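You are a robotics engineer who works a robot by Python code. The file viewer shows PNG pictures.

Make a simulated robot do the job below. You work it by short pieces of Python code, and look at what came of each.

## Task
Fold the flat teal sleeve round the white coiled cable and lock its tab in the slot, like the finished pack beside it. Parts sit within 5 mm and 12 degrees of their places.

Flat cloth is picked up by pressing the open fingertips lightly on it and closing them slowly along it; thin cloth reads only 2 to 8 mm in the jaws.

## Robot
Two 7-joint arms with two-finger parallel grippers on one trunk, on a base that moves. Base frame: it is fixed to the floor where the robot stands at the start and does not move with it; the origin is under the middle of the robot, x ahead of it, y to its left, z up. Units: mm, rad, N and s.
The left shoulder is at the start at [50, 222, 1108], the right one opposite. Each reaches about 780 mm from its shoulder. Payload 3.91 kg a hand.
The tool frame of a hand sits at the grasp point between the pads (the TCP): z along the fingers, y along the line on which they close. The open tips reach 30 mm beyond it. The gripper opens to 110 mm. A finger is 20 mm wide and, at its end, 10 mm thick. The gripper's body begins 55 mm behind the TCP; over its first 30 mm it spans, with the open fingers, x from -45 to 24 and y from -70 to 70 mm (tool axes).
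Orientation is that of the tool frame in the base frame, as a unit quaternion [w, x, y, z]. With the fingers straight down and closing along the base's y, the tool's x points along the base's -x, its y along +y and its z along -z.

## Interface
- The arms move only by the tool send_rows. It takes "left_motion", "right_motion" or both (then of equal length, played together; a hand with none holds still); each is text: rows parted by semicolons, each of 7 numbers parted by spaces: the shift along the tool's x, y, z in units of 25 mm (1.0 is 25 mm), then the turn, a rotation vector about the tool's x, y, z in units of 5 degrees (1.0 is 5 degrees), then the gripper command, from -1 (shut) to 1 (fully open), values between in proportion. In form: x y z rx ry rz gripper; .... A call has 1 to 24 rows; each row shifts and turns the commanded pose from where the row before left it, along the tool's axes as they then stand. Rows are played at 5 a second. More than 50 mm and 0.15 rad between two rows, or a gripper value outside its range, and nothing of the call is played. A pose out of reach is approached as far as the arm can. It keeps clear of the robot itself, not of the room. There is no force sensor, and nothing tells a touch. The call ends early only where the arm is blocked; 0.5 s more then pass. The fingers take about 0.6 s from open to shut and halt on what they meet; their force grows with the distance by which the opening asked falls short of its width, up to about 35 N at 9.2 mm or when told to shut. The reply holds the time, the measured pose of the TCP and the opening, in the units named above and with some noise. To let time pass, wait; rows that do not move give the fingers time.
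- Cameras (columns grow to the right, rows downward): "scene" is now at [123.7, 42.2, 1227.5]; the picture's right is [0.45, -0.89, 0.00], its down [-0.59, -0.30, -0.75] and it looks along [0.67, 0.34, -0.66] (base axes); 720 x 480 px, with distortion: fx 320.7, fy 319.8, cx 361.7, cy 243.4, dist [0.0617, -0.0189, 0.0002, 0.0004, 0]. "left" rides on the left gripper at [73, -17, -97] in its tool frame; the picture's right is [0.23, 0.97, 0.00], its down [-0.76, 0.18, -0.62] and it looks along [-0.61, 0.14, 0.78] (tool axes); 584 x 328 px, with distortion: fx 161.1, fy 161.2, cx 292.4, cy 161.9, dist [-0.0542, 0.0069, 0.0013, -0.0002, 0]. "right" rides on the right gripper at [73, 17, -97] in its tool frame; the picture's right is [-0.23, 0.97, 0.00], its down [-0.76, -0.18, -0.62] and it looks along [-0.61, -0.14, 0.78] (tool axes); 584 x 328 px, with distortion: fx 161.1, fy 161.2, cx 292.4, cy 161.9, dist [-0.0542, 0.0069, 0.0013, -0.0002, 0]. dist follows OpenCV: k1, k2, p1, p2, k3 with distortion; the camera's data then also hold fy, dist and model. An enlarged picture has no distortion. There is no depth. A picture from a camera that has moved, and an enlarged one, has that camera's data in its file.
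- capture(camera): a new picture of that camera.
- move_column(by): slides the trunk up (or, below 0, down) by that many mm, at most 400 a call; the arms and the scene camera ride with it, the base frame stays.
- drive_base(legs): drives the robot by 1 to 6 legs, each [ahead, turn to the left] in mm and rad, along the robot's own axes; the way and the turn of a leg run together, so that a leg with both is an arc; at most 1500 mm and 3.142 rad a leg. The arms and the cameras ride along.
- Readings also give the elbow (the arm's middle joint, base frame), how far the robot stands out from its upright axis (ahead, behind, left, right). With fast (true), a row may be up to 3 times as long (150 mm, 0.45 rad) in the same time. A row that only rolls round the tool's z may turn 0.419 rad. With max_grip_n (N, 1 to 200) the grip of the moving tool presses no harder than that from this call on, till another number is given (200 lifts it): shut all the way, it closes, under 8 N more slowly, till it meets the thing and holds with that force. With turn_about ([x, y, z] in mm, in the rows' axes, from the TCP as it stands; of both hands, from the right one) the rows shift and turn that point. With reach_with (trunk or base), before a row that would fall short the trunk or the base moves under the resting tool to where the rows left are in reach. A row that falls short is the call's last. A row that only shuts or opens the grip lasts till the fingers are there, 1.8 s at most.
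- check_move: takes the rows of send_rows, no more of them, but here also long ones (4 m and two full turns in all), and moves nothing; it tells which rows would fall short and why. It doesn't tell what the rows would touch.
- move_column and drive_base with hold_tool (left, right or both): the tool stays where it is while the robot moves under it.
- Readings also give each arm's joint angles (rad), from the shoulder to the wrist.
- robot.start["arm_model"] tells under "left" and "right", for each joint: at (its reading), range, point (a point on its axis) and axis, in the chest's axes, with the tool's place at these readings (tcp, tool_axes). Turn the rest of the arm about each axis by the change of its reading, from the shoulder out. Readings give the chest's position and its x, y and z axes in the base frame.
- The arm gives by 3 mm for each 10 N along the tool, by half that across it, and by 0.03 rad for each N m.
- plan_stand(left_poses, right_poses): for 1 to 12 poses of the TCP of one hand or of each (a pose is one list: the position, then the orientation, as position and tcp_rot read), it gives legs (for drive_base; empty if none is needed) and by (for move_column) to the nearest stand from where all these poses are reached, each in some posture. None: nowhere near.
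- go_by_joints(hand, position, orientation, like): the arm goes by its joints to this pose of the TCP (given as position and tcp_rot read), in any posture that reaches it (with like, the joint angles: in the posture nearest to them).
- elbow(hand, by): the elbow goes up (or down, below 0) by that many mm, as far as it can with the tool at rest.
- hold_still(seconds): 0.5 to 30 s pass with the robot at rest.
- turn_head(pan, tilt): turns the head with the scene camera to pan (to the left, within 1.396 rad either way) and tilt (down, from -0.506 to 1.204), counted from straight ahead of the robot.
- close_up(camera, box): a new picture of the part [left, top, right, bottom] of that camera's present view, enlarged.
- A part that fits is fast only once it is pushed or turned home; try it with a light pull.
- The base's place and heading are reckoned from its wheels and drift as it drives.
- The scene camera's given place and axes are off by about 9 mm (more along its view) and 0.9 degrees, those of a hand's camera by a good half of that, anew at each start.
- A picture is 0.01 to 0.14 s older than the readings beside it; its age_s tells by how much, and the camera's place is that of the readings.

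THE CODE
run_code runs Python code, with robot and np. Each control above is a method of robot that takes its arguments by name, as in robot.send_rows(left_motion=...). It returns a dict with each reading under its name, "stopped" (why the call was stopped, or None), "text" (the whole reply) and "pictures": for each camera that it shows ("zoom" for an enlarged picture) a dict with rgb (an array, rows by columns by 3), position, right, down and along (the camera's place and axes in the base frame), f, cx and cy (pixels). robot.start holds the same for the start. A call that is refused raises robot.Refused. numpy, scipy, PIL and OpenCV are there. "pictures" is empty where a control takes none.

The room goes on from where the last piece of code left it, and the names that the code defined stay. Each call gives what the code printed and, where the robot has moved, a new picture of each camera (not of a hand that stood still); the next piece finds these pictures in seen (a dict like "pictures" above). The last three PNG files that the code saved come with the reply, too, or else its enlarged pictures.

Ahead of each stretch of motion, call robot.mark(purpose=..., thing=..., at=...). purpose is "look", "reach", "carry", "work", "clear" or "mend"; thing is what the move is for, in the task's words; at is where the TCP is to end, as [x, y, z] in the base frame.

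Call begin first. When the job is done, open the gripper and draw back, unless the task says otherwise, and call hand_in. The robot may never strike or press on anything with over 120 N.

Request:
begin()

```text
The code runs in /workdir/runs/start0.
clock: 0.0
left_position: [335.1, 225.0, 1039.0]
left_tcp_rot: [0.0, 0.0, 1.0, 0.001]
left_gripper_width: 110.0
left_joint angles: [1.735, 1.052, -1.299, 2.169, -1.26, 1.861, -1.967]
left_elbow: [209.6, 469.2, 1141.5]
right_position: [475.6, -41.4, 1086.4]
right_tcp_rot: [0.0, 0.0, 1.0, -0.001]
right_gripper_width: 110.0
right_joint angles: [1.789, 0.236, -1.318, 1.293, -1.44, 1.918, -2.033]
right_elbow: [335.9, -273.8, 1176.6]
trunk travel left (down, up): [-350.0, 132.0]
robot x, y, heading: [-2.3, -5.7, -0.002]
stands out: [520.0, 293.0, 536.0, 341.0]
chest position: [0.1, -0.5, 1107.8]
chest axes: [[1.0, 0.0, 0.0], [0.0, 1.0, 0.0], [0.0, 0.0, 1.0]]
head pan, tilt: [0.468, 0.721]
at 0 s; pictures: scene, right, left
```

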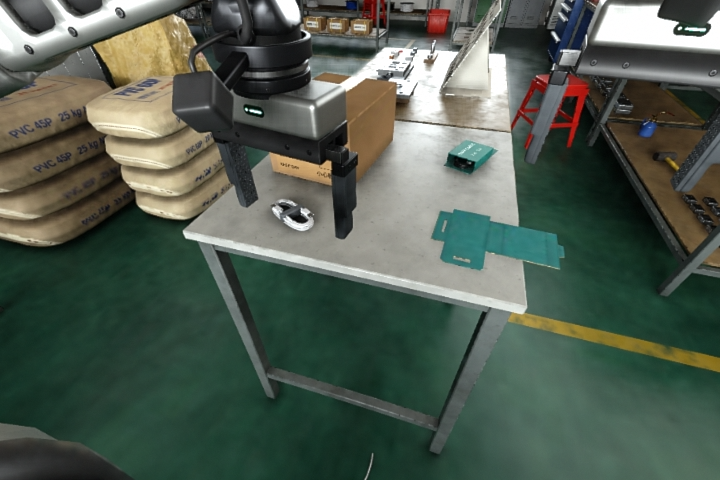

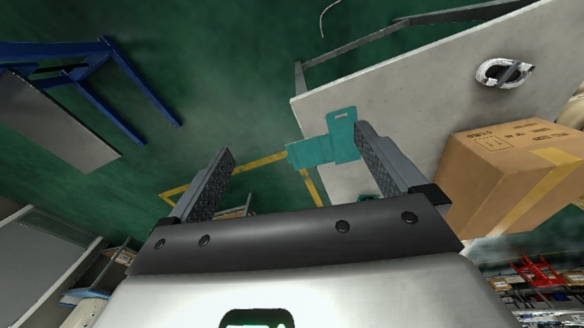

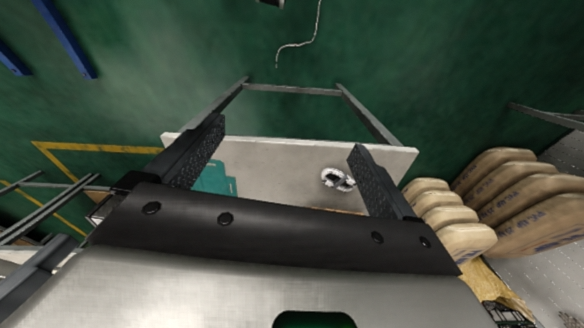

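```python
from PIL import Image
import json
print(robot.start.keys())
for k,v in robot.start['pictures'].items():
    print(k,{a:(b if a!='rgb' else b.shape) for a,b in v.items()})
def sv(p,name,scale=1):
    im=Image.fromarray(p['rgb'].astype(np.uint8))
    if scale!=1: im=im.resize((int(im.width*scale),int(im.height*scale)),Image.LANCZOS)
    im.save(name)
Z={}
for n,box in dict(sleeve=[420,180,580,290],pack=[430,125,510,185],cable=[250,185,340,245]).items():
    r=robot.close_up(camera='scene',box=box)
    Z[n]=r['pictures']['zoom']
    print(n,{a:(b if a!='rgb' else b.shape) for a,b in Z[n].items()})
    sv(Z[n],n+'.png')
print(r['text'])
print(robot.start['arm_model'])
```

```text
dict_keys(['stopped', 'text', 'clock', 'left_position', 'left_tcp_rot', 'left_gripper_width', 'left_joint angles', 'left_elbow', 'right_position', 'right_tcp_rot', 'right_gripper_width', 'right_joint angles', 'right_elbow', 'trunk travel left (down, up)', 'robot x, y, heading', 'stands out', 'chest position', 'chest axes', 'head pan, tilt', 'pictures', 'arm_model'])
scene {'position': array([ 123.7,   42.2, 1227.5]), 'right': array([ 0.4507, -0.8927,  0.    ]), 'down': array([-0.5889, -0.2973, -0.7515]), 'along': array([ 0.6709,  0.3387, -0.6597]), 'f': 320.7, 'cx': 361.7, 'cy': 243.4, 'fy': 319.8, 'dist': array([ 0.0617, -0.0189,  0.0002,  0.0004,  0.    ]), 'model': 'radial', 'age_s': 0.017, 'rgb': (480, 720, 3)}
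right {'position': array([ 399.2,  -24. , 1183.9]), 'right': array([ 0.2275,  0.9737, -0.0014]), 'down': array([ 0.7617, -0.1771,  0.6233]), 'along': array([ 0.6067, -0.1428, -0.782 ]), 'f': 161.1, 'cx': 292.4, 'cy': 161.9, 'fy': 161.2, 'dist': array([-0.0542,  0.0069,  0.0013, -0.0002,  0.    ]), 'model': 'radial', 'age_s': 0.025, 'rgb': (328, 584, 3)}
left {'position': array([ 261.5,  208.9, 1134.7]), 'right': array([-2.284e-01,  9.735e-01, -5.000e-04]), 'down': array([0.7613, 0.179 , 0.6233]), 'along': array([ 0.6069,  0.142 , -0.782 ]), 'f': 161.1, 'cx': 292.4, 'cy': 161.9, 'fy': 161.2, 'dist': array([-0.0542,  0.0069,  0.0013, -0.0002,  0.    ]), 'model': 'radial', 'age_s': 0.038, 'rgb': (328, 584, 3)}
sleeve {'position': array([ 123.7,   42.2, 1227.5]), 'right': array([ 0.4507, -0.8927,  0.    ]), 'down': array([-0.5889, -0.2973, -0.7515]), 'along': array([ 0.6709,  0.3387, -0.6597]), 'f': 1407.3, 'cx': -235.0, 'cy': 277.9, 'age_s': 0.017, 'rgb': (482, 720, 3)}
pack {'position': array([ 123.7,   42.2, 1227.5]), 'right': array([ 0.4507, -0.8927,  0.    ]), 'down': array([-0.5889, -0.2973, -0.7515]), 'along': array([ 0.6709,  0.3387, -0.6597]), 'f': 2587.5, 'cx': -502.5, 'cy': 948.1, 'age_s': 0.017, 'rgb': (482, 720, 3)}
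cable {'position': array([ 123.7,   42.2, 1227.5]), 'right': array([ 0.4507, -0.8927,  0.    ]), 'down': array([-0.5889, -0.2973, -0.7515]), 'along': array([ 0.6709,  0.3387, -0.6597]), 'f': 2577.2, 'cx': 892.9, 'cy': 469.3, 'age_s': 0.017, 'rgb': (482, 720, 3)}
8.04 times; it has an f, cx and cy of its own
{'left': {'at': [1.73538, 1.05226, -1.29922, 2.1691, -1.25978, 1.86035, -1.96664], 'range': [[-1.15192, 2.96706], [-0.40143, 2.56563], [-2.56563, 2.56563], [0.03491, 2.51327], [-2.86234, 2.86234], [-2.00713, 2.00713], [-3.00197, 3.00197]], 'point': [[50.0, 157.8, 0.0], [50.0, 222.2, 0.0], [93.6, 299.8, 7.2], [211.1, 471.2, 32.2], [262.1, 398.7, 64.4], [334.7, 225.7, 120.5], [334.7, 225.6, 65.5]], 'axis': [[0.0, -1.0, 0.0], [-0.1638, 0.0, 0.9865], [-0.4889, -0.8686, -0.0812], [0.3876, -0.1329, -0.9122], [-0.3704, 0.8837, -0.2862], [0.9223, 0.3866, 0.0], [-0.0002, 0.0006, 1.0]], 'slides': [False, False, False, False, False, False, False], 'tcp': [334.7, 225.5, -69.5], 'tool_axes': [[-1.0, -0.001, -0.0002], [-0.001, 1.0, -0.0006], [0.0002, -0.0006, -1.0]]}, 'right': {'at': [1.78931, 0.23544, -1.31755, 1.29294, -1.44042, 1.91812, -2.03348], 'range': [[-1.15192, 2.96706], [-0.40143, 2.56563], [-2.56563, 2.56563], [0.03491, 2.51327], [-2.86234, 2.86234], [-2.00713, 2.00713], [-3.00197, 3.00197]], 'point': [[50.0, -157.8, 0.0], [50.0, -222.2, 0.0], [134.7, -243.1, 18.8], [335.8, -272.8, 68.6], [391.9, -205.0, 102.4], [474.2, -40.2, 169.0], [474.2, -40.2, 114.0]], 'axis': [[0.0, -1.0, 0.0], [0.2169, 0.0, -0.9762], [0.9493, -0.2333, 0.2109], [-0.267, -0.2436, 0.9324], [0.4201, 0.8413, 0.3401], [-0.8947, 0.4468, 0.0], [-0.0002, -0.0003, -1.0]], 'slides': [False, False, False, False, False, False, False], 'tcp': [474.1, -40.3, -21.0], 'tool_axes': [[-1.0, 0.0005, 0.0002], [0.0005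, 1.0, -0.0003], [-0.0002, -0.0003, -1.0]]}}
at 0 s; pictures: sleeve.png, pack.png, cable.png
```

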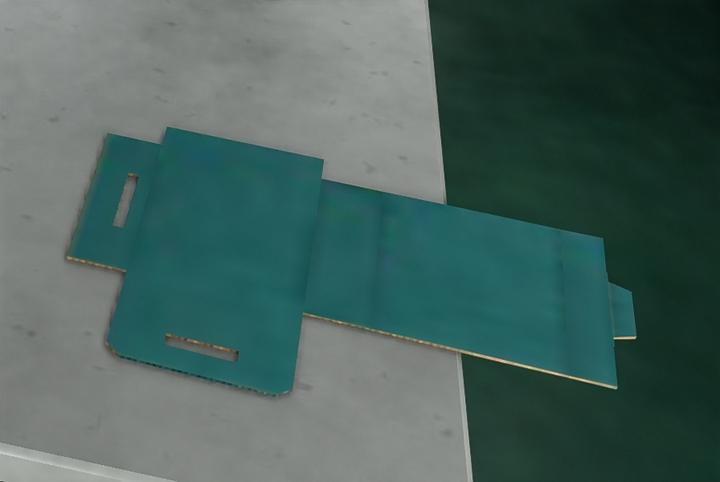

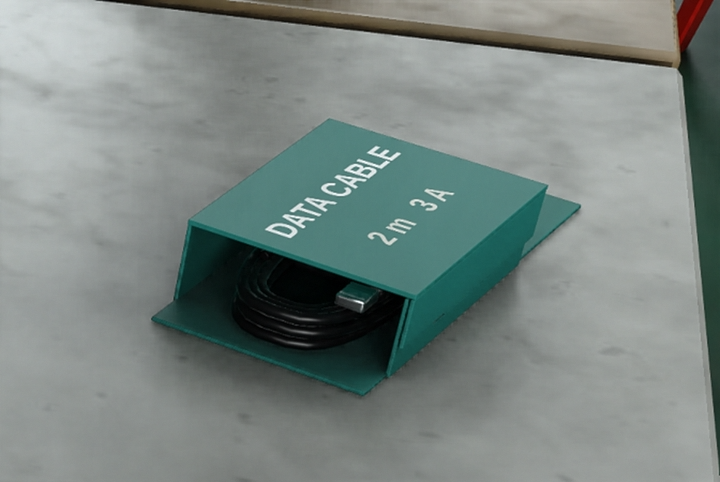

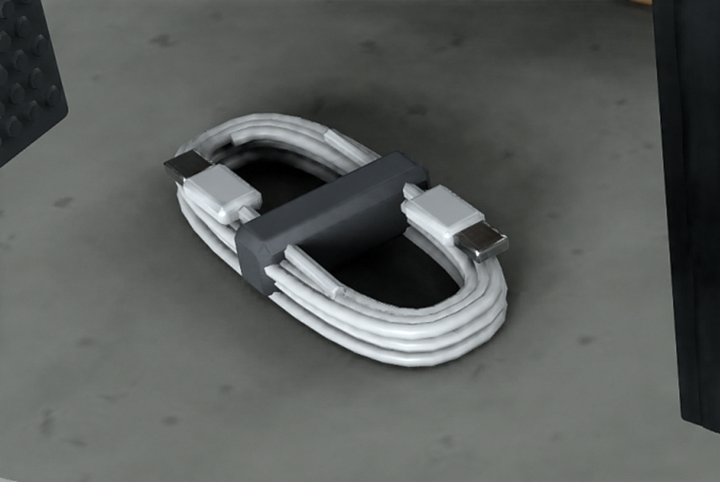

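```python
for n,(cam,box) in dict(sl_l=('scene',[425,195,505,275]),sl_r=('scene',[495,210,575,280]),r_sl=('right',[275,95,375,180])).items():
    r=robot.close_up(camera=cam,box=box)
    Z[n]=r['pictures']['zoom']
    print(n,{a:(b if a!='rgb' else b.shape) for a,b in Z[n].items()})
    sv(Z[n],n+'.png',1.5)
```

```text
sl_l {'position': array([ 123.7,   42.2, 1227.5]), 'right': array([ 0.4507, -0.8927,  0.    ]), 'down': array([-0.5889, -0.2973, -0.7515]), 'along': array([ 0.6709,  0.3387, -0.6597]), 'f': 1934.8, 'cx': -257.3, 'cy': 291.7, 'age_s': 0.017, 'rgb': (482, 720, 3)}
sl_r {'position': array([ 123.7,   42.2, 1227.5]), 'right': array([ 0.4507, -0.8927,  0.    ]), 'down': array([-0.5889, -0.2973, -0.7515]), 'along': array([ 0.6709,  0.3387, -0.6597]), 'f': 2225.5, 'cx': -820.9, 'cy': 229.9, 'age_s': 0.017, 'rgb': (482, 720, 3)}
r_sl {'position': array([ 399.2,  -24. , 1183.9]), 'right': array([ 0.2275,  0.9737, -0.0014]), 'down': array([ 0.7617, -0.1771,  0.6233]), 'along': array([ 0.6067, -0.1428, -0.782 ]), 'f': 606.4, 'cx': 165.6, 'cy': 258.4, 'age_s': 0.025, 'rgb': (327, 584, 3)}
at 0 s; pictures: sl_l.png, sl_r.png, r_sl.png
```

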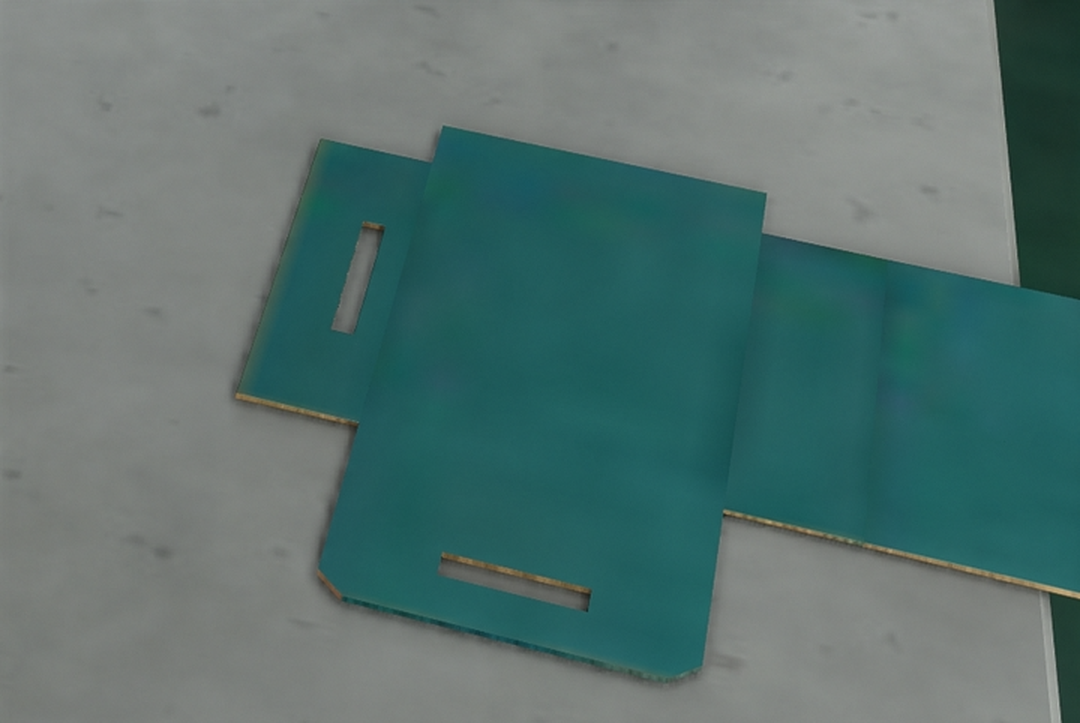

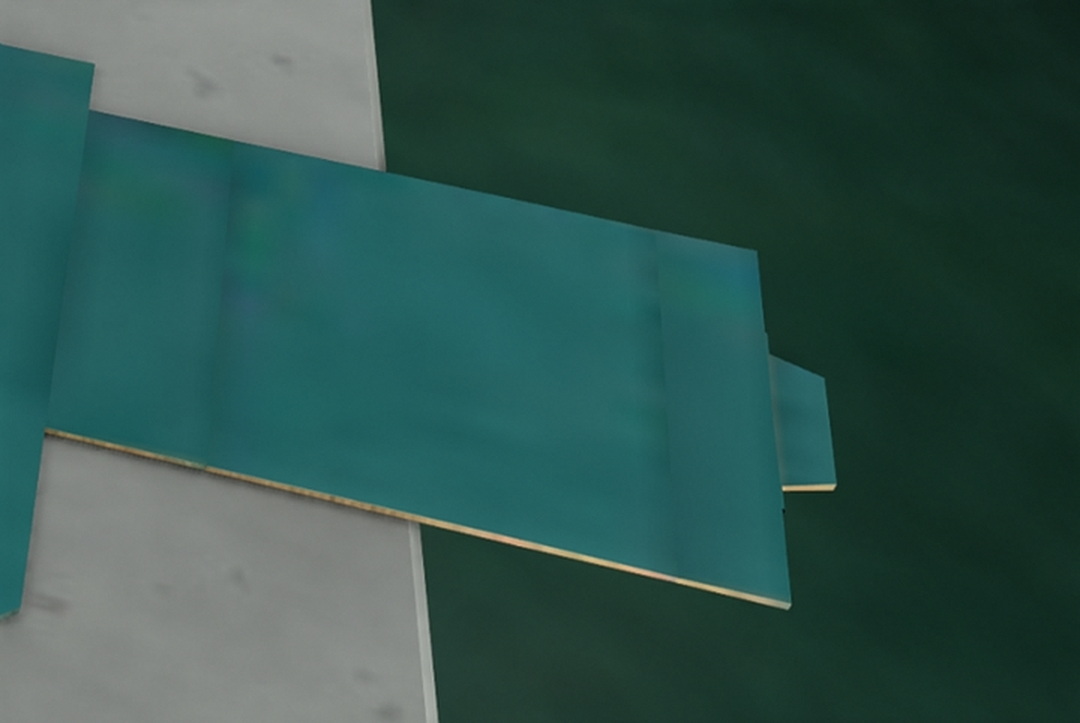

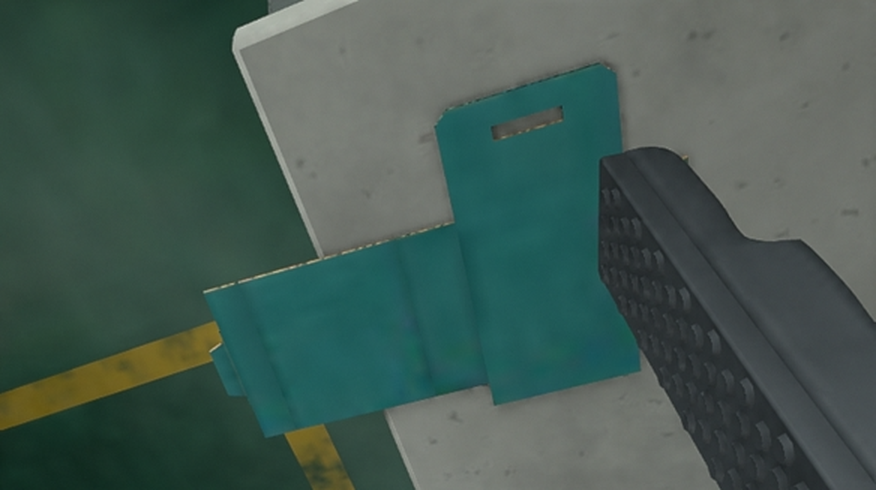

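```python
import cv2
def ray(p,u,v,scale=1):
    u=(u+0.5)/scale-0.5; v=(v+0.5)/scale-0.5
    if 'dist' in p and p.get('dist') is not None:
        K=np.array([[p['f'],0,p['cx']],[0,p.get('fy',p['f']),p['cy']],[0,0,1]])
        xy=cv2.undistortPoints(np.array([[[u,v]]],float),K,np.array(p['dist'],float))[0,0]
    else:
        xy=np.array([(u-p['cx'])/p['f'],(v-p['cy'])/p['f']])
    d=np.array(p['right'])*xy[0]+np.array(p['down'])*xy[1]+np.array(p['along'])
    return np.array(p['position'],float),d/np.linalg.norm(d)
def tri(*rays):
    A=np.zeros((3,3));b=np.zeros(3)
    for o,d in rays:
        M=np.eye(3)-np.outer(d,d);A+=M;b+=M@o
    x=np.linalg.solve(A,b)
    return x,[round(float(np.linalg.norm((np.eye(3)-np.outer(d,d))@(x-o))),1) for o,d in rays]
def onz(r,z):
    o,d=r; return o+d*(z-o[2])/d[2]
def proj(p,X,scale=1):
    X=np.atleast_2d(np.array(X,float))-np.array(p['position'])
    c=np.stack([X@np.array(p['right']),X@np.array(p['down']),X@np.array(p['along'])],1)
    if 'dist' in p and p.get('dist') is not None:
        K=np.array([[p['f'],0,p['cx']],[0,p.get('fy',p['f']),p['cy']],[0,0,1]])
        uv=cv2.projectPoints(c,np.zeros(3),np.zeros(3),K,np.array(p['dist'],float))[0][:,0]
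    else:
        uv=np.stack([c[:,0]/c[:,2]*p['f']+p['cx'],c[:,1]/c[:,2]*p['f']+p['cy']],1)
    return (uv+0.5)*scale-0.5
np.set_printoptions(precision=1,suppress=True,linewidth=150)
C=[('sl_l',766,193,496,405),('sl_l',443,126,640,371),('sl_l',723,512,454,223),('sl_l',762,233,490,385),('sl_r',790,604,204,292),('sl_r',756,251,266,436),('sl_l',591,590,494,140),('sl_l',442,553,564,120)]
for n,u,v,a,b in C:
    print(tri(ray(Z[n],u,v,1.5),ray(Z['r_sl'],a,b,1.5)))
for n,(cam,box) in dict(r_cab=('right',[465,45,545,100]),l_cab=('left',[300,155,375,200]),l_sl=('left',[170,140,260,205])).items():
    r=robot.close_up(camera=cam,box=box)
    Z[n]=r['pictures']['zoom']
    sv(Z[n],n+'.png',1.5)
```

```text
(array([718.5,  39.8, 828.8]), [9.4, 9.4])
(array([721.9, 114.2, 819.9]), [10.0, 10.0])
(array([610.7,  28.2, 824.7]), [8.6, 8.6])
(array([706.6,  38. , 826.3]), [9.3, 9.3])
(array([610. , -86.9, 838.5]), [7.2, 7.2])
(array([695.2, -76.3, 845. ]), [8.2, 8.2])
(array([575.7,  47.5, 824.7]), [8.2, 8.2])
(array([575.1,  76.8, 822.1]), [8.3, 8.3])
at 0 s; pictures: r_cab.png, l_cab.png, l_sl.png
```

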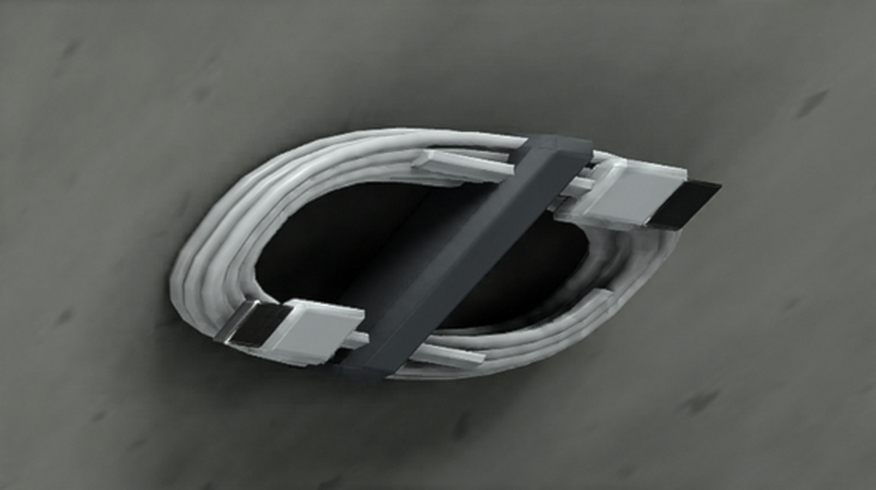

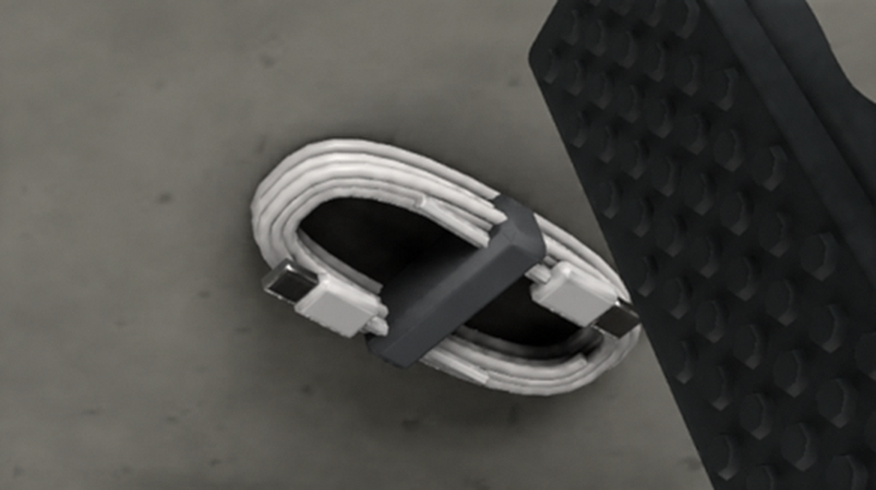

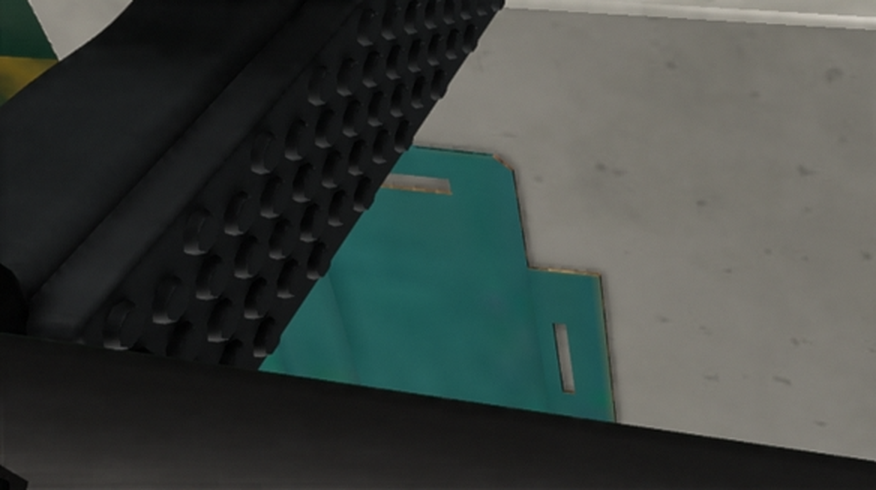

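```python
for n,(cam,box) in dict(tab=('scene',[540,232,576,272]),pack2=('scene',[458,148,502,178]),r_tab=('right',[278,138,306,172])).items():
    r=robot.close_up(camera=cam,box=box)
    Z[n]=r['pictures']['zoom']
    print(n,Z[n]['f'])
    sv(Z[n],n+'.png',1.5)
```

```text
tab 3928.4
pack2 5161.3
r_tab 1550.2
at 0 s; pictures: tab.png, pack2.png, r_tab.png
```

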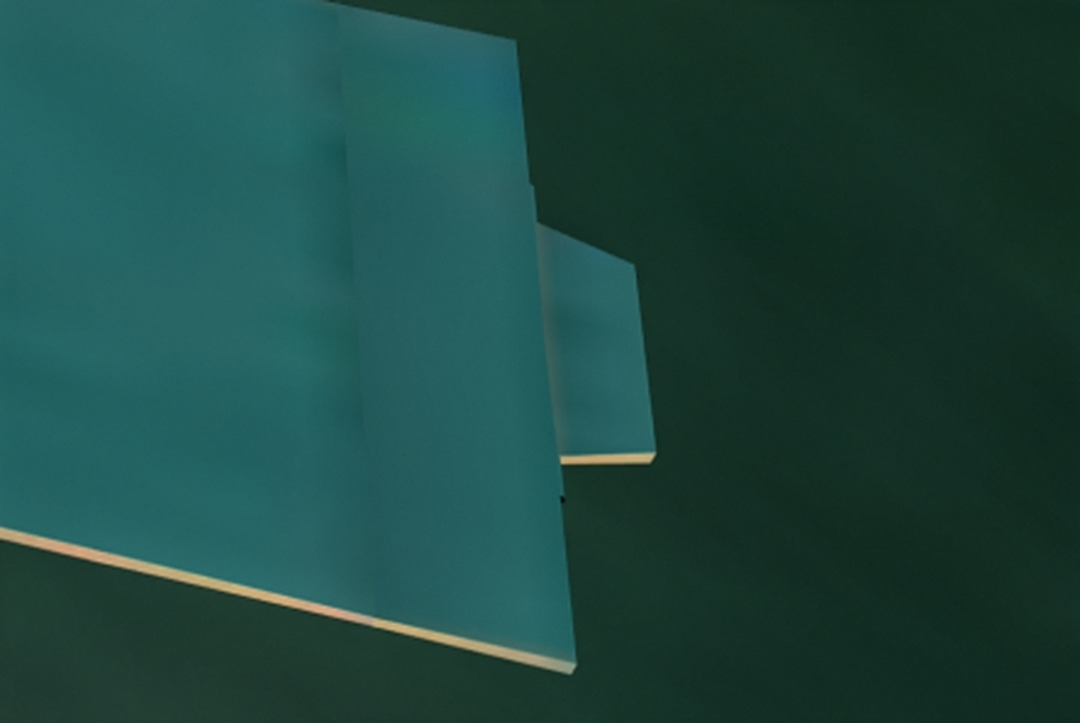

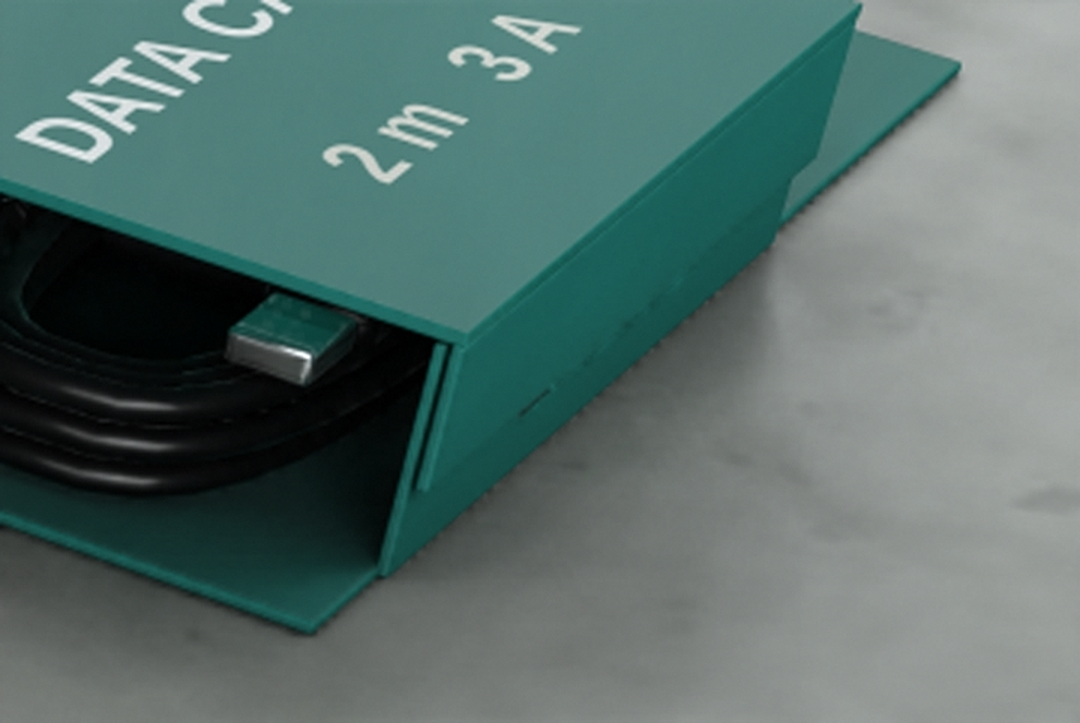

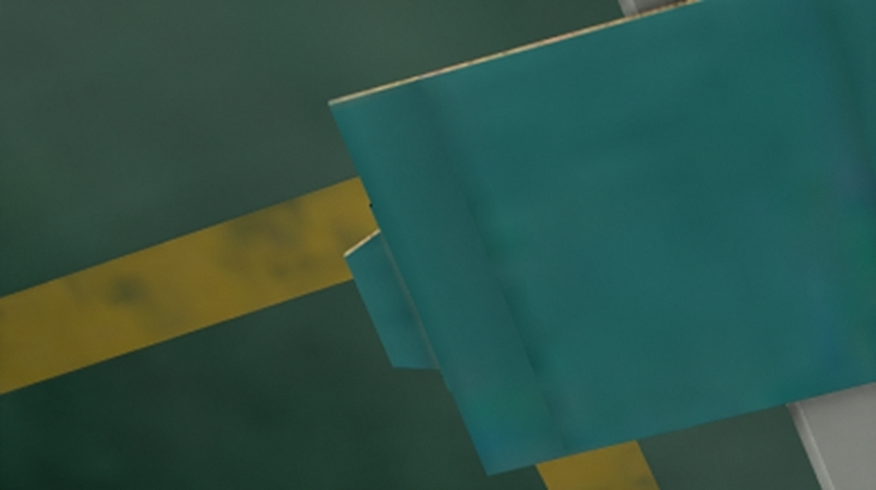

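```python
for n,(cam,box) in dict(s_lf=('scene',[205,130,375,245]),s_rf=('scene',[505,60,719,205])).items():
    r=robot.close_up(camera=cam,box=box)
    Z[n]=r['pictures']['zoom']
    print(n,Z[n]['f'])
    sv(Z[n],n+'.png',1.5)
print(r['text'])
```

```text
s_lf 1350.5
s_rf 1086.6
3.39 times; it has an f, cx and cy of its own
at 0 s; pictures: s_lf.png, s_rf.png
```

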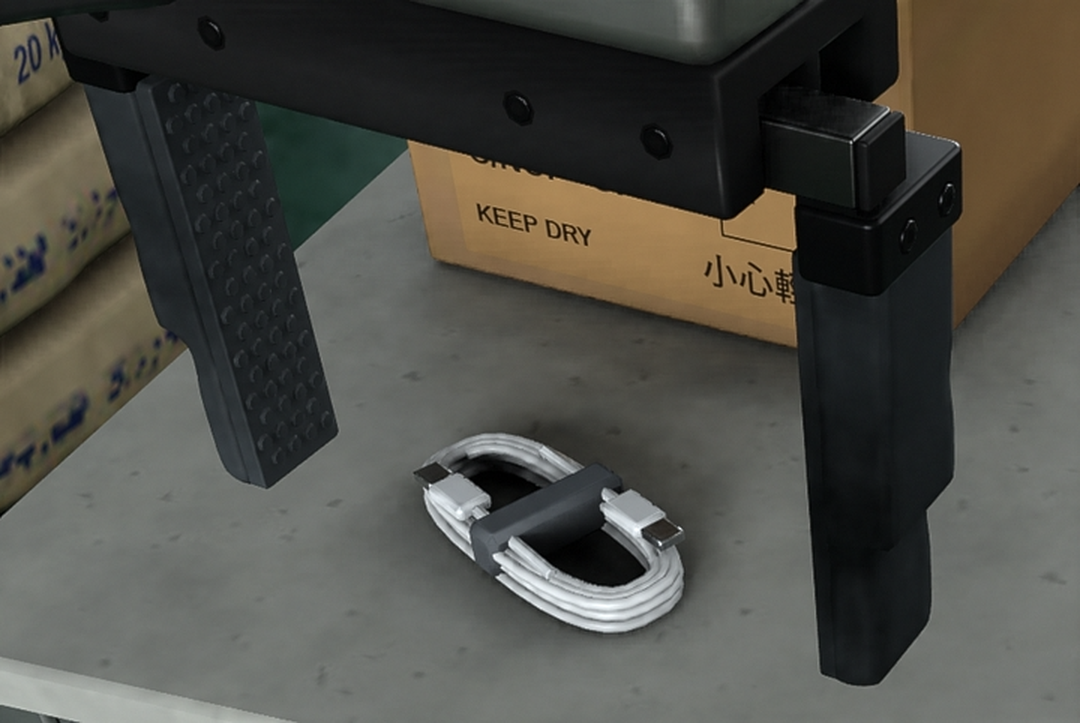

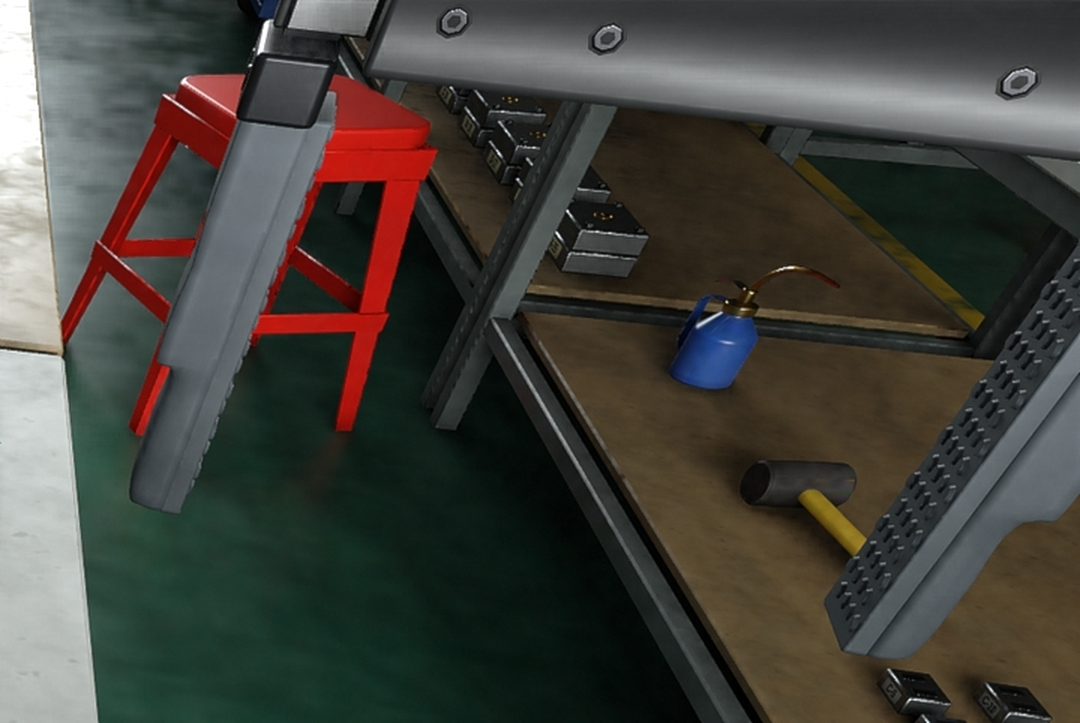

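```python
for n,(cam,box) in dict(l_f=('left',[160,90,420,236]),r_f=('right',[165,90,425,236])).items():
    r=robot.close_up(camera=cam,box=box)
    Z[n]=r['pictures']['zoom']
    print(n,Z[n]['f'])
    sv(Z[n],n+'.png',2)
print(r.keys())
from scipy.spatial.transform import Rotation as Rot
def q2R(q): return Rot.from_quat([q[1],q[2],q[3],q[0]]).as_matrix()
S=robot.start
for h,n in (('left','l_f'),('right','r_f')):
    R=q2R(S[h+'_tcp_rot']);t=np.array(S[h+'_position'])
    P=np.array([[x,y,30] for y in (-55,55) for x in (-10,10)])@R.T+t
    print(h,P,proj(Z[n],P,2),proj(Z['s_lf' if h=='left' else 's_rf'],P,1.5),sep='\n')
```

```text
l_f 344.9
r_f 344.7
dict_keys(['stopped', 'text', '2.14 times; it has an f, cx and cy of its own', 'pictures'])
left
[[ 345.1  170.1 1008.9]
 [ 325.1  170.1 1008.9]
 [ 345.1  280.1 1009.1]
 [ 325.1  280.1 1009.1]]
[[322.5 219.7]
 [321.2 130.2]
 [813.4 315.9]
 [852.8 243.7]]
[[900.3 688.4]
 [840.1 761.3]
 [375.8 512.5]
 [302.3 571.3]]
right
[[ 485.6  -96.5 1056.5]
 [ 465.6  -96.5 1056.5]
 [ 485.6   13.5 1056.3]
 [ 465.6   13.5 1056.3]]
[[356.4 320.7]
 [318.1 250.5]
 [836.4 228.2]
 [837.  141.7]]
[[833.3 681.6]
 [852.4 736.2]
 [207.  553.1]
 [198.7 596.4]]
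at 0 s; pictures: l_f.png, r_f.png
```

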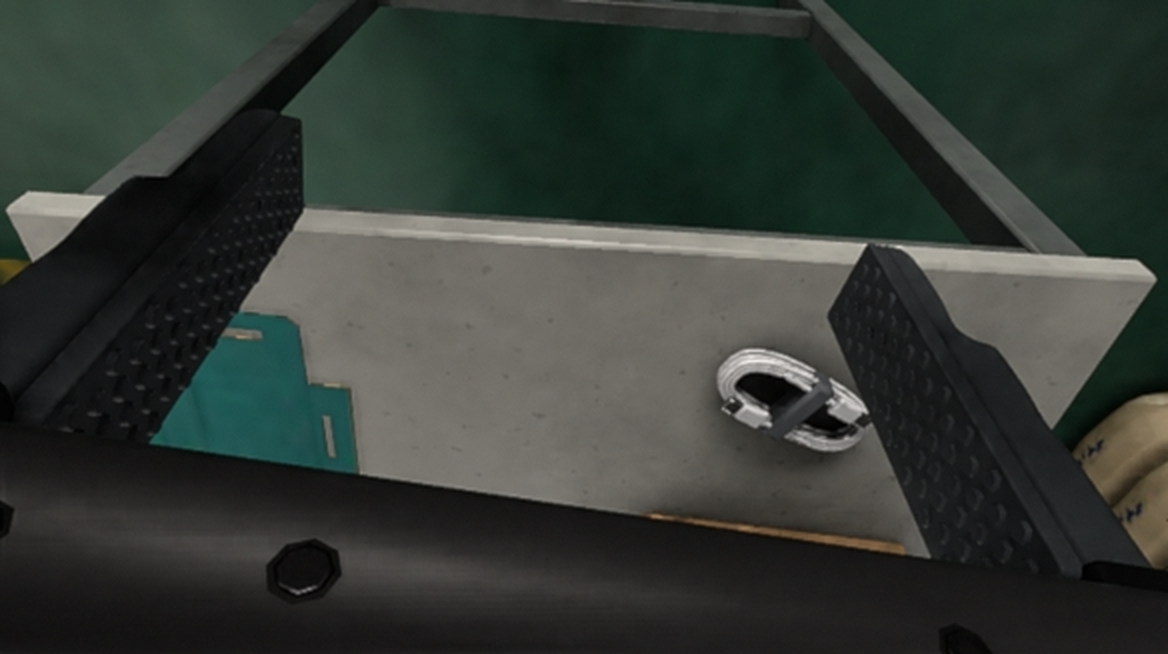

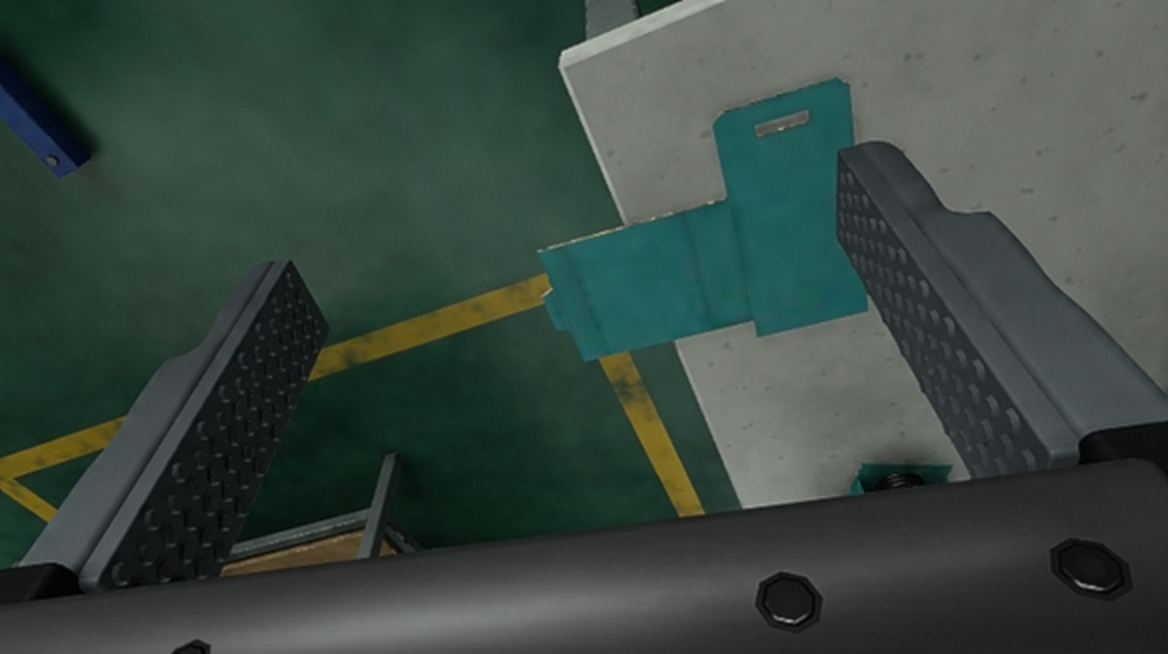

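```python
from scipy.optimize import least_squares
CAMOF={'sleeve':'scene','pack':'scene','cable':'scene','sl_l':'scene','sl_r':'scene','tab':'scene','pack2':'scene','s_lf':'scene','s_rf':'scene','r_sl':'right','r_cab':'right','r_tab':'right','r_f':'right','l_cab':'left','l_sl':'left','l_f':'left'}
for c in ('scene','left','right'):
    Z[c+'0']=S['pictures'][c];CAMOF[c+'0']=c
DEL={c:np.zeros(6) for c in ('scene','left','right')}
def corr(p,d):
    Rm=np.stack([p['right'],p['down'],p['along']],1).astype(float)
    U,_,Vt=np.linalg.svd(Rm);Rm=U@Vt
    R2=Rm@Rot.from_rotvec(d[3:]).as_matrix()
    q=dict(p);q['position']=np.array(p['position'])+Rm@d[:3];q['right'],q['down'],q['along']=R2.T
    return q
def CP(n): return corr(Z[n],DEL[CAMOF[n]])
MOUNT={'left':np.array([73,-17,-97.]),'right':np.array([73,17,-97.])}
# hand pose from a hand picture's nominal camera pose
Rtc={}
for h in ('left','right'):
    p=S['pictures'][h];Rm=np.stack([p['right'],p['down'],p['along']],1)
    Rtc[h]=np.array(S['arm_model'][h]['tool_axes'])@Rm
    print(Rtc[h].round(4).tolist())
def handpose(p,h):
    Rm=np.stack([p['right'],p['down'],p['along']],1)
    R=Rm@np.linalg.inv(Rtc[h]);U,_,Vt=np.linalg.svd(R);R=U@Vt
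    return R,np.array(p['position'])-R@MOUNT[h]
HP0={h:handpose(S['pictures'][h],h) for h in ('left','right')}
print(HP0)
# observations: (picture, scale, u, v, point name)
OBS=[]
def add(n,s,**k):
    for a,(u,v) in k.items(): OBS.append((n,s,u,v,a))
add('sl_l',1.5,c_Bfr=(766,193),c_Bfl=(443,126),c_Sn=(723,511),c_Sf=(762,233),c_Hfr=(591,590),c_Hfl=(442,553),c_Hnl=(439,573),c_Hnr=(589,611),c_Wfo=(321,139),c_Wno=(236,394),c_Wnr=(358,422),c_Wfr=(432,162),c_Lfo=(364,222),c_Lfi=(385,226),c_Lno=(331,329),c_Lni=(354,333),c_E1=(319,569),c_E2=(343,597),c_E3=(679,676),c_E4=(703,663))
add('l_sl',1.5,c_Wnr=(527,268),c_Wno=(601,277),c_Lni=(553,323),c_Lno=(566,324),c_Lfi=(562,393),c_Lfo=(575,394),c_Hnl=(450,179),c_Hfl=(452,194),c_E1=(513,171),c_E2=(496,157))
add('r_sl',1.5,c_Bfr=(496,405),c_Bfl=(640,371),c_Sn=(454,224),c_Sf=(490,385),c_Hfr=(494,141),c_Hfl=(564,121),c_Hnr=(491,126),c_Hnl=(563,106),c_E4=(435,127),c_E3=(446,111),c_E2=(601,65),c_E1=(616,73),p_Fn=(204,293),p_Ff=(266,436))
add('sl_r',1.5,p_Fn=(791,603),p_Ff=(756,251))
add('cable',1,p_a1=(164,162),p_a2=(192,150),p_b1=(509,238),p_b2=(478,252))
add('r_cab',1.5,p_a1=(722,185),p_a2=(680,229),p_b2=(250,301),p_b1=(220,338))
add('l_cab',1.5,p_b2=(289,259),p_b1=(263,286))
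FOBS=[]
def addf(n,s,h,pose,gw,L):
    for sx,sy,u,v in L: FOBS.append((n,s,h,pose,gw,sx,sy,u,v))
addf('l_f',2,'left',HP0['left'],110,[(-1,-1,303,209),(1,-1,301,120),(-1,1,828,317),(1,1,870,243)])
addf('r_f',2,'right',HP0['right'],110,[(-1,-1,329,329),(1,-1,290,260),(-1,1,838,240),(1,1,838,152)])
addf('s_lf',1.5,'left',HP0['left'],110,[(1,1,266,488),(-1,1,339,433),(1,-1,820,673)])
addf('s_rf',1.5,'right',HP0['right'],110,[(1,1,181,513),(1,-1,843,650),(-1,-1,824,603)])
PT={};G=dict(zc=830.,fg=np.array([1.,10,30]))
def BA(verbose=True):
    names=sorted({o[4] for o in OBS})
    x0=list(np.concatenate([DEL[c] for c in ('scene','left','right')]))+[G['zc']]+list(G['fg'])
    idx={}
    for a in names:
        if a not in PT:
            o=[o for o in OBS if o[4]==a]
            PT[a]=onz(ray(CP(o[0][0]),o[0][2],o[0][3],o[0][1]),G['zc'])
        k=2 if a.startswith('c_') else 3
        idx[a]=(len(x0),k);x0+=list(PT[a][:k])
    def unpack(x):
        D={c:x[6*i:6*i+6] for i,c in enumerate(('scene','left','right'))}
        P={a:(np.r_[x[i:i+2],x[18]] if k==2 else x[i:i+3]) for a,(i,k) in idx.items()}
        return D,P
    def res(x):
        D,P=unpack(x);r=[];cp={}
        for n in {o[0] for o in OBS}|{o[0] for o in FOBS}: cp[n]=corr(Z[n],D[CAMOF[n]])
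        for n,s,u,v,a in OBS:
            r+=list((proj(cp[n],P[a],s)[0]-[u,v])/(1.5+0.0005*Z[n]['f']*s))
        for n,s,h,(R,t),gw,sx,sy,u,v in FOBS:
            X=R@np.array([sx*x[20],sy*(gw/2+x[19]),x[21]])+t
            r+=list((proj(cp[n],X,s)[0]-[u,v])/(1.5+0.001*Z[n]['f']*s))
        for c in D:
            k=1 if c=='scene' else 0.55
            r+=list(D[c][:3]/(7*k))+list(D[c][3:]/(0.012*k))
        r+=[(x[19]-1)/1.5,(x[20]-10)/0.7,(x[21]-30)/0.7]
        return np.array(r)
    s=least_squares(res,np.array(x0),loss='soft_l1',x_scale='jac')
    D,P=unpack(s.x);DEL.update({c:D[c].copy() for c in D});PT.update(P);G['zc']=s.x[18];G['fg']=s.x[19:22]
    cov=np.linalg.pinv(s.jac.T@s.jac)
    if verbose:
        for c in D: print(c,D[c][:3],np.degrees(D[c][3:]).round(2).tolist())
        print('zc',G['zc'],'+-',np.sqrt(cov[18,18]),'finger',G['fg'],'rms',np.sqrt(np.mean(s.fun**2)))
        f=s.fun
        for i,o in enumerate(OBS+FOBS):
            if np.hypot(*f[2*i:2*i+2])>2: print('  big',o[0],o[4] if i<len(OBS) else o[5:],f[2*i:2*i+2])
    return s
BA()
for a in sorted(PT): print(a,PT[a])
```

```text
[[0.2274, -0.7616, -0.6069], [0.9737, 0.1779, 0.1419], [-0.0001, -0.6233, 0.782]]
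[[-0.227, -0.7617, -0.6069], [0.9738, -0.1769, -0.1423], [0.0011, -0.6234, 0.7819]]
{'left': (array([[-1., -0.,  0.],
       [-0.,  1., -0.],
       [-0., -0., -1.]]), array([ 334.5,  225.9, 1037.7])), 'right': (array([[-1.,  0., -0.],
       [ 0.,  1., -0.],
       [ 0., -0., -1.]]), array([ 472.2,  -41.1, 1086.9]))}
scene [-0.  10.6  2.1] [-0.81, 0.55, 0.31]
left [ 0.5 -0.6  7.8] [0.18, 0.15, -0.19]
right [ 2.8 -5.   3. ] [-0.01, -0.04, -0.33]
zc 801.703693340546 +- 2.5647207491193127 finger [ 0.9  9.6 29.7] rms 0.5284523276314708
  big cable p_b2 [0.4 2.3]
c_Bfl [724.  111.4 801.7]
c_Bfr [731.1  36.4 801.7]
c_E1 [561.   95.9 801.7]
c_E2 [556.   89.7 801.7]
c_E3 [562.4  24.5 801.7]
c_E4 [568.3  20.4 801.7]
c_Hfl [577.1  74.5 801.7]
c_Hfr [579.6  44.7 801.7]
c_Hnl [570.4  73.9 801.7]
c_Hnr [573.   43.8 801.7]
c_Lfi [678.8 113.4 801.7]
c_Lfo [678.2 118.4 801.7]
c_Lni [637.3 109.5 801.7]
c_Lno [636.5 114.6 801.7]
c_Sf [715.6  34.4 801.7]
c_Sn [615.7  24.8 801.7]
c_Wfo [705.5 136.6 801.7]
c_Wfr [708.3 110.2 801.7]
c_Wno [606.4 127.3 801.7]
c_Wnr [608.6 100.5 801.7]
p_Ff [723.5 -88.  804. ]
p_Fn [627.5 -98.1 801.9]
p_a1 [539.8 461.8 818.4]
p_a2 [548.9 459.9 817.6]
p_b1 [551.7 361.  818.2]
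p_b2 [543.9 365.5 816.2]
at 0 s; pictures: none, as the robot has not moved
```

```python
def sleeve_frame():
    u=(PT['c_Sf']-PT['c_Sn'])+(PT['c_Wfr']-PT['c_Wnr'])+(PT['c_Bfr']-PT['c_E4'])+(PT['c_Bfl']-PT['c_E1']);u/=np.linalg.norm(u)
    v=np.cross([0,0,1],u);o=(PT['c_Sf']+PT['c_Sn']+PT['c_Wfr']+PT['c_Wnr'])/4
    return o,np.stack([u,v,[0,0,1]],1)
O,RS=sleeve_frame();print(O,np.degrees(np.arctan2(RS[1,0],RS[0,0])))
def toS(X): return (np.array(X)-O)@RS
def frS(x): return O+RS@np.array(x,float)
for a in sorted(PT): print(a,toS(PT[a]))
zc=G['zc']
print('creases')
for n,s,u,v in [('sl_l',1.5,886,262),('sl_l',1.5,866,545),('sl_r',1.5,232,141),('sl_r',1.5,205,466),('sl_r',1.5,655,231),('sl_r',1.5,678,578),('tab',1.5,340,8),('tab',1.5,376,619),('tab',1.5,516,40),('tab',1.5,576,663),('tab',1.5,537,222),('tab',1.5,635,265),('tab',1.5,655,453),('tab',1.5,561,456),('tab',1.5,533,185),('tab',1.5,564,498),
  ('r_tab',1.5,330,102),('r_tab',1.5,489,474),('r_tab',1.5,345,255),('r_tab',1.5,394,366),('r_tab',1.5,381,232),('r_tab',1.5,440,370)]:
    print(n,u,v,toS(onz(ray(CP(n),u,v,s),zc)))
print('table edge')
for n,s,u,v in [('sl_r',1.5,371,0),('sl_r',1.5,426,720),('r_sl',1.5,240,52),('r_sl',1.5,420,488),('l_f',2,1150,282),('l_f',2,12,214)]:
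    X=onz(ray(CP(n),u,v,s),zc-1.5);print(n,X,toS(X))
print('pack base')
for u,v in [(151,318),(365,393),(581,205),(174,301),(389,375)]: print(onz(ray(CP('pack'),u,v),zc))
for zt in (826,829,832):
    print(zt,[onz(ray(CP('pack'),u,v),zt) for u,v in [(188,220),(416,295),(548,185),(330,118)]])
print('cable')
for u,v in [(242,226),(262,243),(400,151),(424,166)]: print(onz(ray(CP('cable'),u,v),zc+18))
```

```text
[662.1  67.5 801.7] 5.526747763246599
c_Bfl [65.8 37.8  0. ]
c_Bfr [ 65.7 -37.6   0. ]
c_E1 [-97.8  38.    0. ]
c_E2 [-103.4   32.3    0. ]
c_E3 [-103.3  -33.1    0. ]
c_E4 [-97.8 -37.8   0. ]
c_Hfl [-83.9  15.1   0. ]
c_Hfr [-84.2 -14.7   0. ]
c_Hnl [-90.6  15.2   0. ]
c_Hnr [-90.9 -15.    0. ]
c_Lfi [21.1 44.1  0. ]
c_Lfo [21.  49.1  0. ]
c_Lni [-20.6  44.3   0. ]
c_Lno [-20.9  49.3   0. ]
c_Sf [ 50.1 -38.    0. ]
c_Sn [-50.2 -38.    0. ]
c_Wfo [50.  64.6  0. ]
c_Wfr [50.1 38.   0. ]
c_Wno [-49.7  64.9   0. ]
c_Wnr [-50.  38.   0.]
p_Ff [  46.2 -160.6    2.3]
p_Fn [ -50.4 -161.5    0.2]
p_a1 [-83.7 404.3  16.7]
p_a2 [-74.8 401.5  15.9]
p_b1 [-81.6 302.8  16.5]
p_b2 [-88.9 308.   14.5]
creases
sl_l 886 262 [ 48.5 -65.6   0. ]
sl_l 866 545 [-50.9 -66.2   0. ]
sl_r 232 141 [ 49.2 -65.6   0. ]
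sl_r 205 466 [-50.5 -65.6   0. ]
sl_r 655 231 [  49.  -143.7    0. ]
sl_r 678 578 [ -50.6 -143.7    0. ]
tab 340 8 [  48.6 -144.     0. ]
tab 376 619 [ -50.8 -143.6   -0. ]
tab 516 40 [  49.6 -161.8    0. ]
tab 576 663 [ -50.3 -161.5   -0. ]
tab 537 222 [  18.1 -162.1    0. ]
tab 635 265 [  14.4 -171.2    0. ]
tab 655 453 [ -15.6 -171.     0. ]
tab 561 456 [ -19.4 -162.1    0. ]
tab 533 185 [  24.4 -162.     0. ]
tab 564 498 [ -25.9 -162.     0. ]
r_tab 330 102 [ -50.5 -161.3    0. ]
r_tab 489 474 [  49.6 -161.4    0. ]
r_tab 345 255 [ -15.5 -170.9    0. ]
r_tab 394 366 [  14.7 -171.    -0. ]
r_tab 381 232 [ -18.6 -162.2    0. ]
r_tab 440 370 [  18.7 -162.3    0. ]
table edge
sl_r [782.2 -12.5 800.2] [111.9 -91.2  -1.5]
sl_r [573.2 -45.2 800.2] [ -99.3 -103.6   -1.5]
r_sl [518.6 -54.3 800.2] [-154.5 -107.4   -1.5]
r_sl [786.   -9.6 800.2] [115.9 -88.6  -1.5]
l_f [413.5 575.4 800.2] [-198.5  529.5   -1.5]
l_f [518.  -52.7 800.2] [-154.9 -105.7   -1.5]
pack base
[906.  185.9 801.7]
[888.7 112.2 801.7]
[1053.5   72.1  801.7]
[920.8 182.2 801.7]
[903.4 107.8 801.7]
826 [array([930.1, 184.4, 826. ]), array([911.7, 106.7, 826. ]), array([1009.2,   82.6,  826. ]), array([1028.9,  160.2,  826. ])]
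829 [array([923.9, 183.3, 829. ]), array([905.6, 106.2, 829. ]), array([1002.4,   82.2,  829. ]), array([1021.9,  159.2,  829. ])]
832 [array([917.7, 182.2, 832. ]), array([899.6, 105.7, 832. ]), array([995.6,  81.9, 832. ]), array([1014.9,  158.3,  832. ])]
cable
[524.7 424.8 819.7]
[521.1 415.8 819.7]
[570.6 407.4 819.7]
[567.7 397.8 819.7]
at 0 s; pictures: none, as the robot has not moved
```

```python
for n,(cam,box) in dict(l_base=('left',[200,0,380,101]),s_base=('scene',[0,300,480,479])).items():
    r=robot.close_up(camera=cam,box=box)
    Z[n]=r['pictures']['zoom'];CAMOF[n]=cam
    sv(Z[n],n+'.png',1.5)
for u,v in [(270,398),(435,453),(372,455)]: print('floor',onz(ray(CP('scene0'),u,v),0))
for u,v in [(270,5),(283,8),(246,78),(340,84)]: print('floor L',onz(ray(CP('left0'),u,v),0),onz(ray(CP('left0'),u,v),200))
print(tri(ray(CP('scene0'),272,372),ray(CP('left0'),245,85)),tri(ray(CP('scene0'),437,424),ray(CP('left0'),245,85)))
for u,v in [(130,478),(0,425),(80,445)]: print([onz(ray(CP('scene0'),u,v),z) for z in (200,400,1100)])
```

```text
floor [424.8 559.9   0. ]
floor [524.1 -28.5   0. ]
floor [427.9 151.7   0. ]
floor L [149.3  62.5   0. ] [169.9  88.7 200. ]
floor L [145.9 130.8   0. ] [167.1 144.9 200. ]
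floor L [536.  -31.6   0. ] [488.   11.3 200. ]
floor L [429.3 569.5   0. ] [400.3 505.8 200. ]
(array([263.1, 175.5, 939.6]), [53.3, 53.3]) (array([537.5,  -1.3, 168.7]), [4.8, 4.8])
[array([ 65.8, 670.2, 200. ]), array([ 76.3, 546.3, 400. ]), array([ 112.7,  112.9, 1100. ])]
[array([  -6.9, 1111.2,  200. ]), array([ 17.8, 900.8, 400. ]), array([ 104.2,  164.1, 1100. ])]
[array([ 57.8, 859.6, 200. ]), array([ 69.8, 698.6, 400. ]), array([ 111.8,  134.9, 1100. ])]
at 0 s; pictures: l_base.png, s_base.png
```

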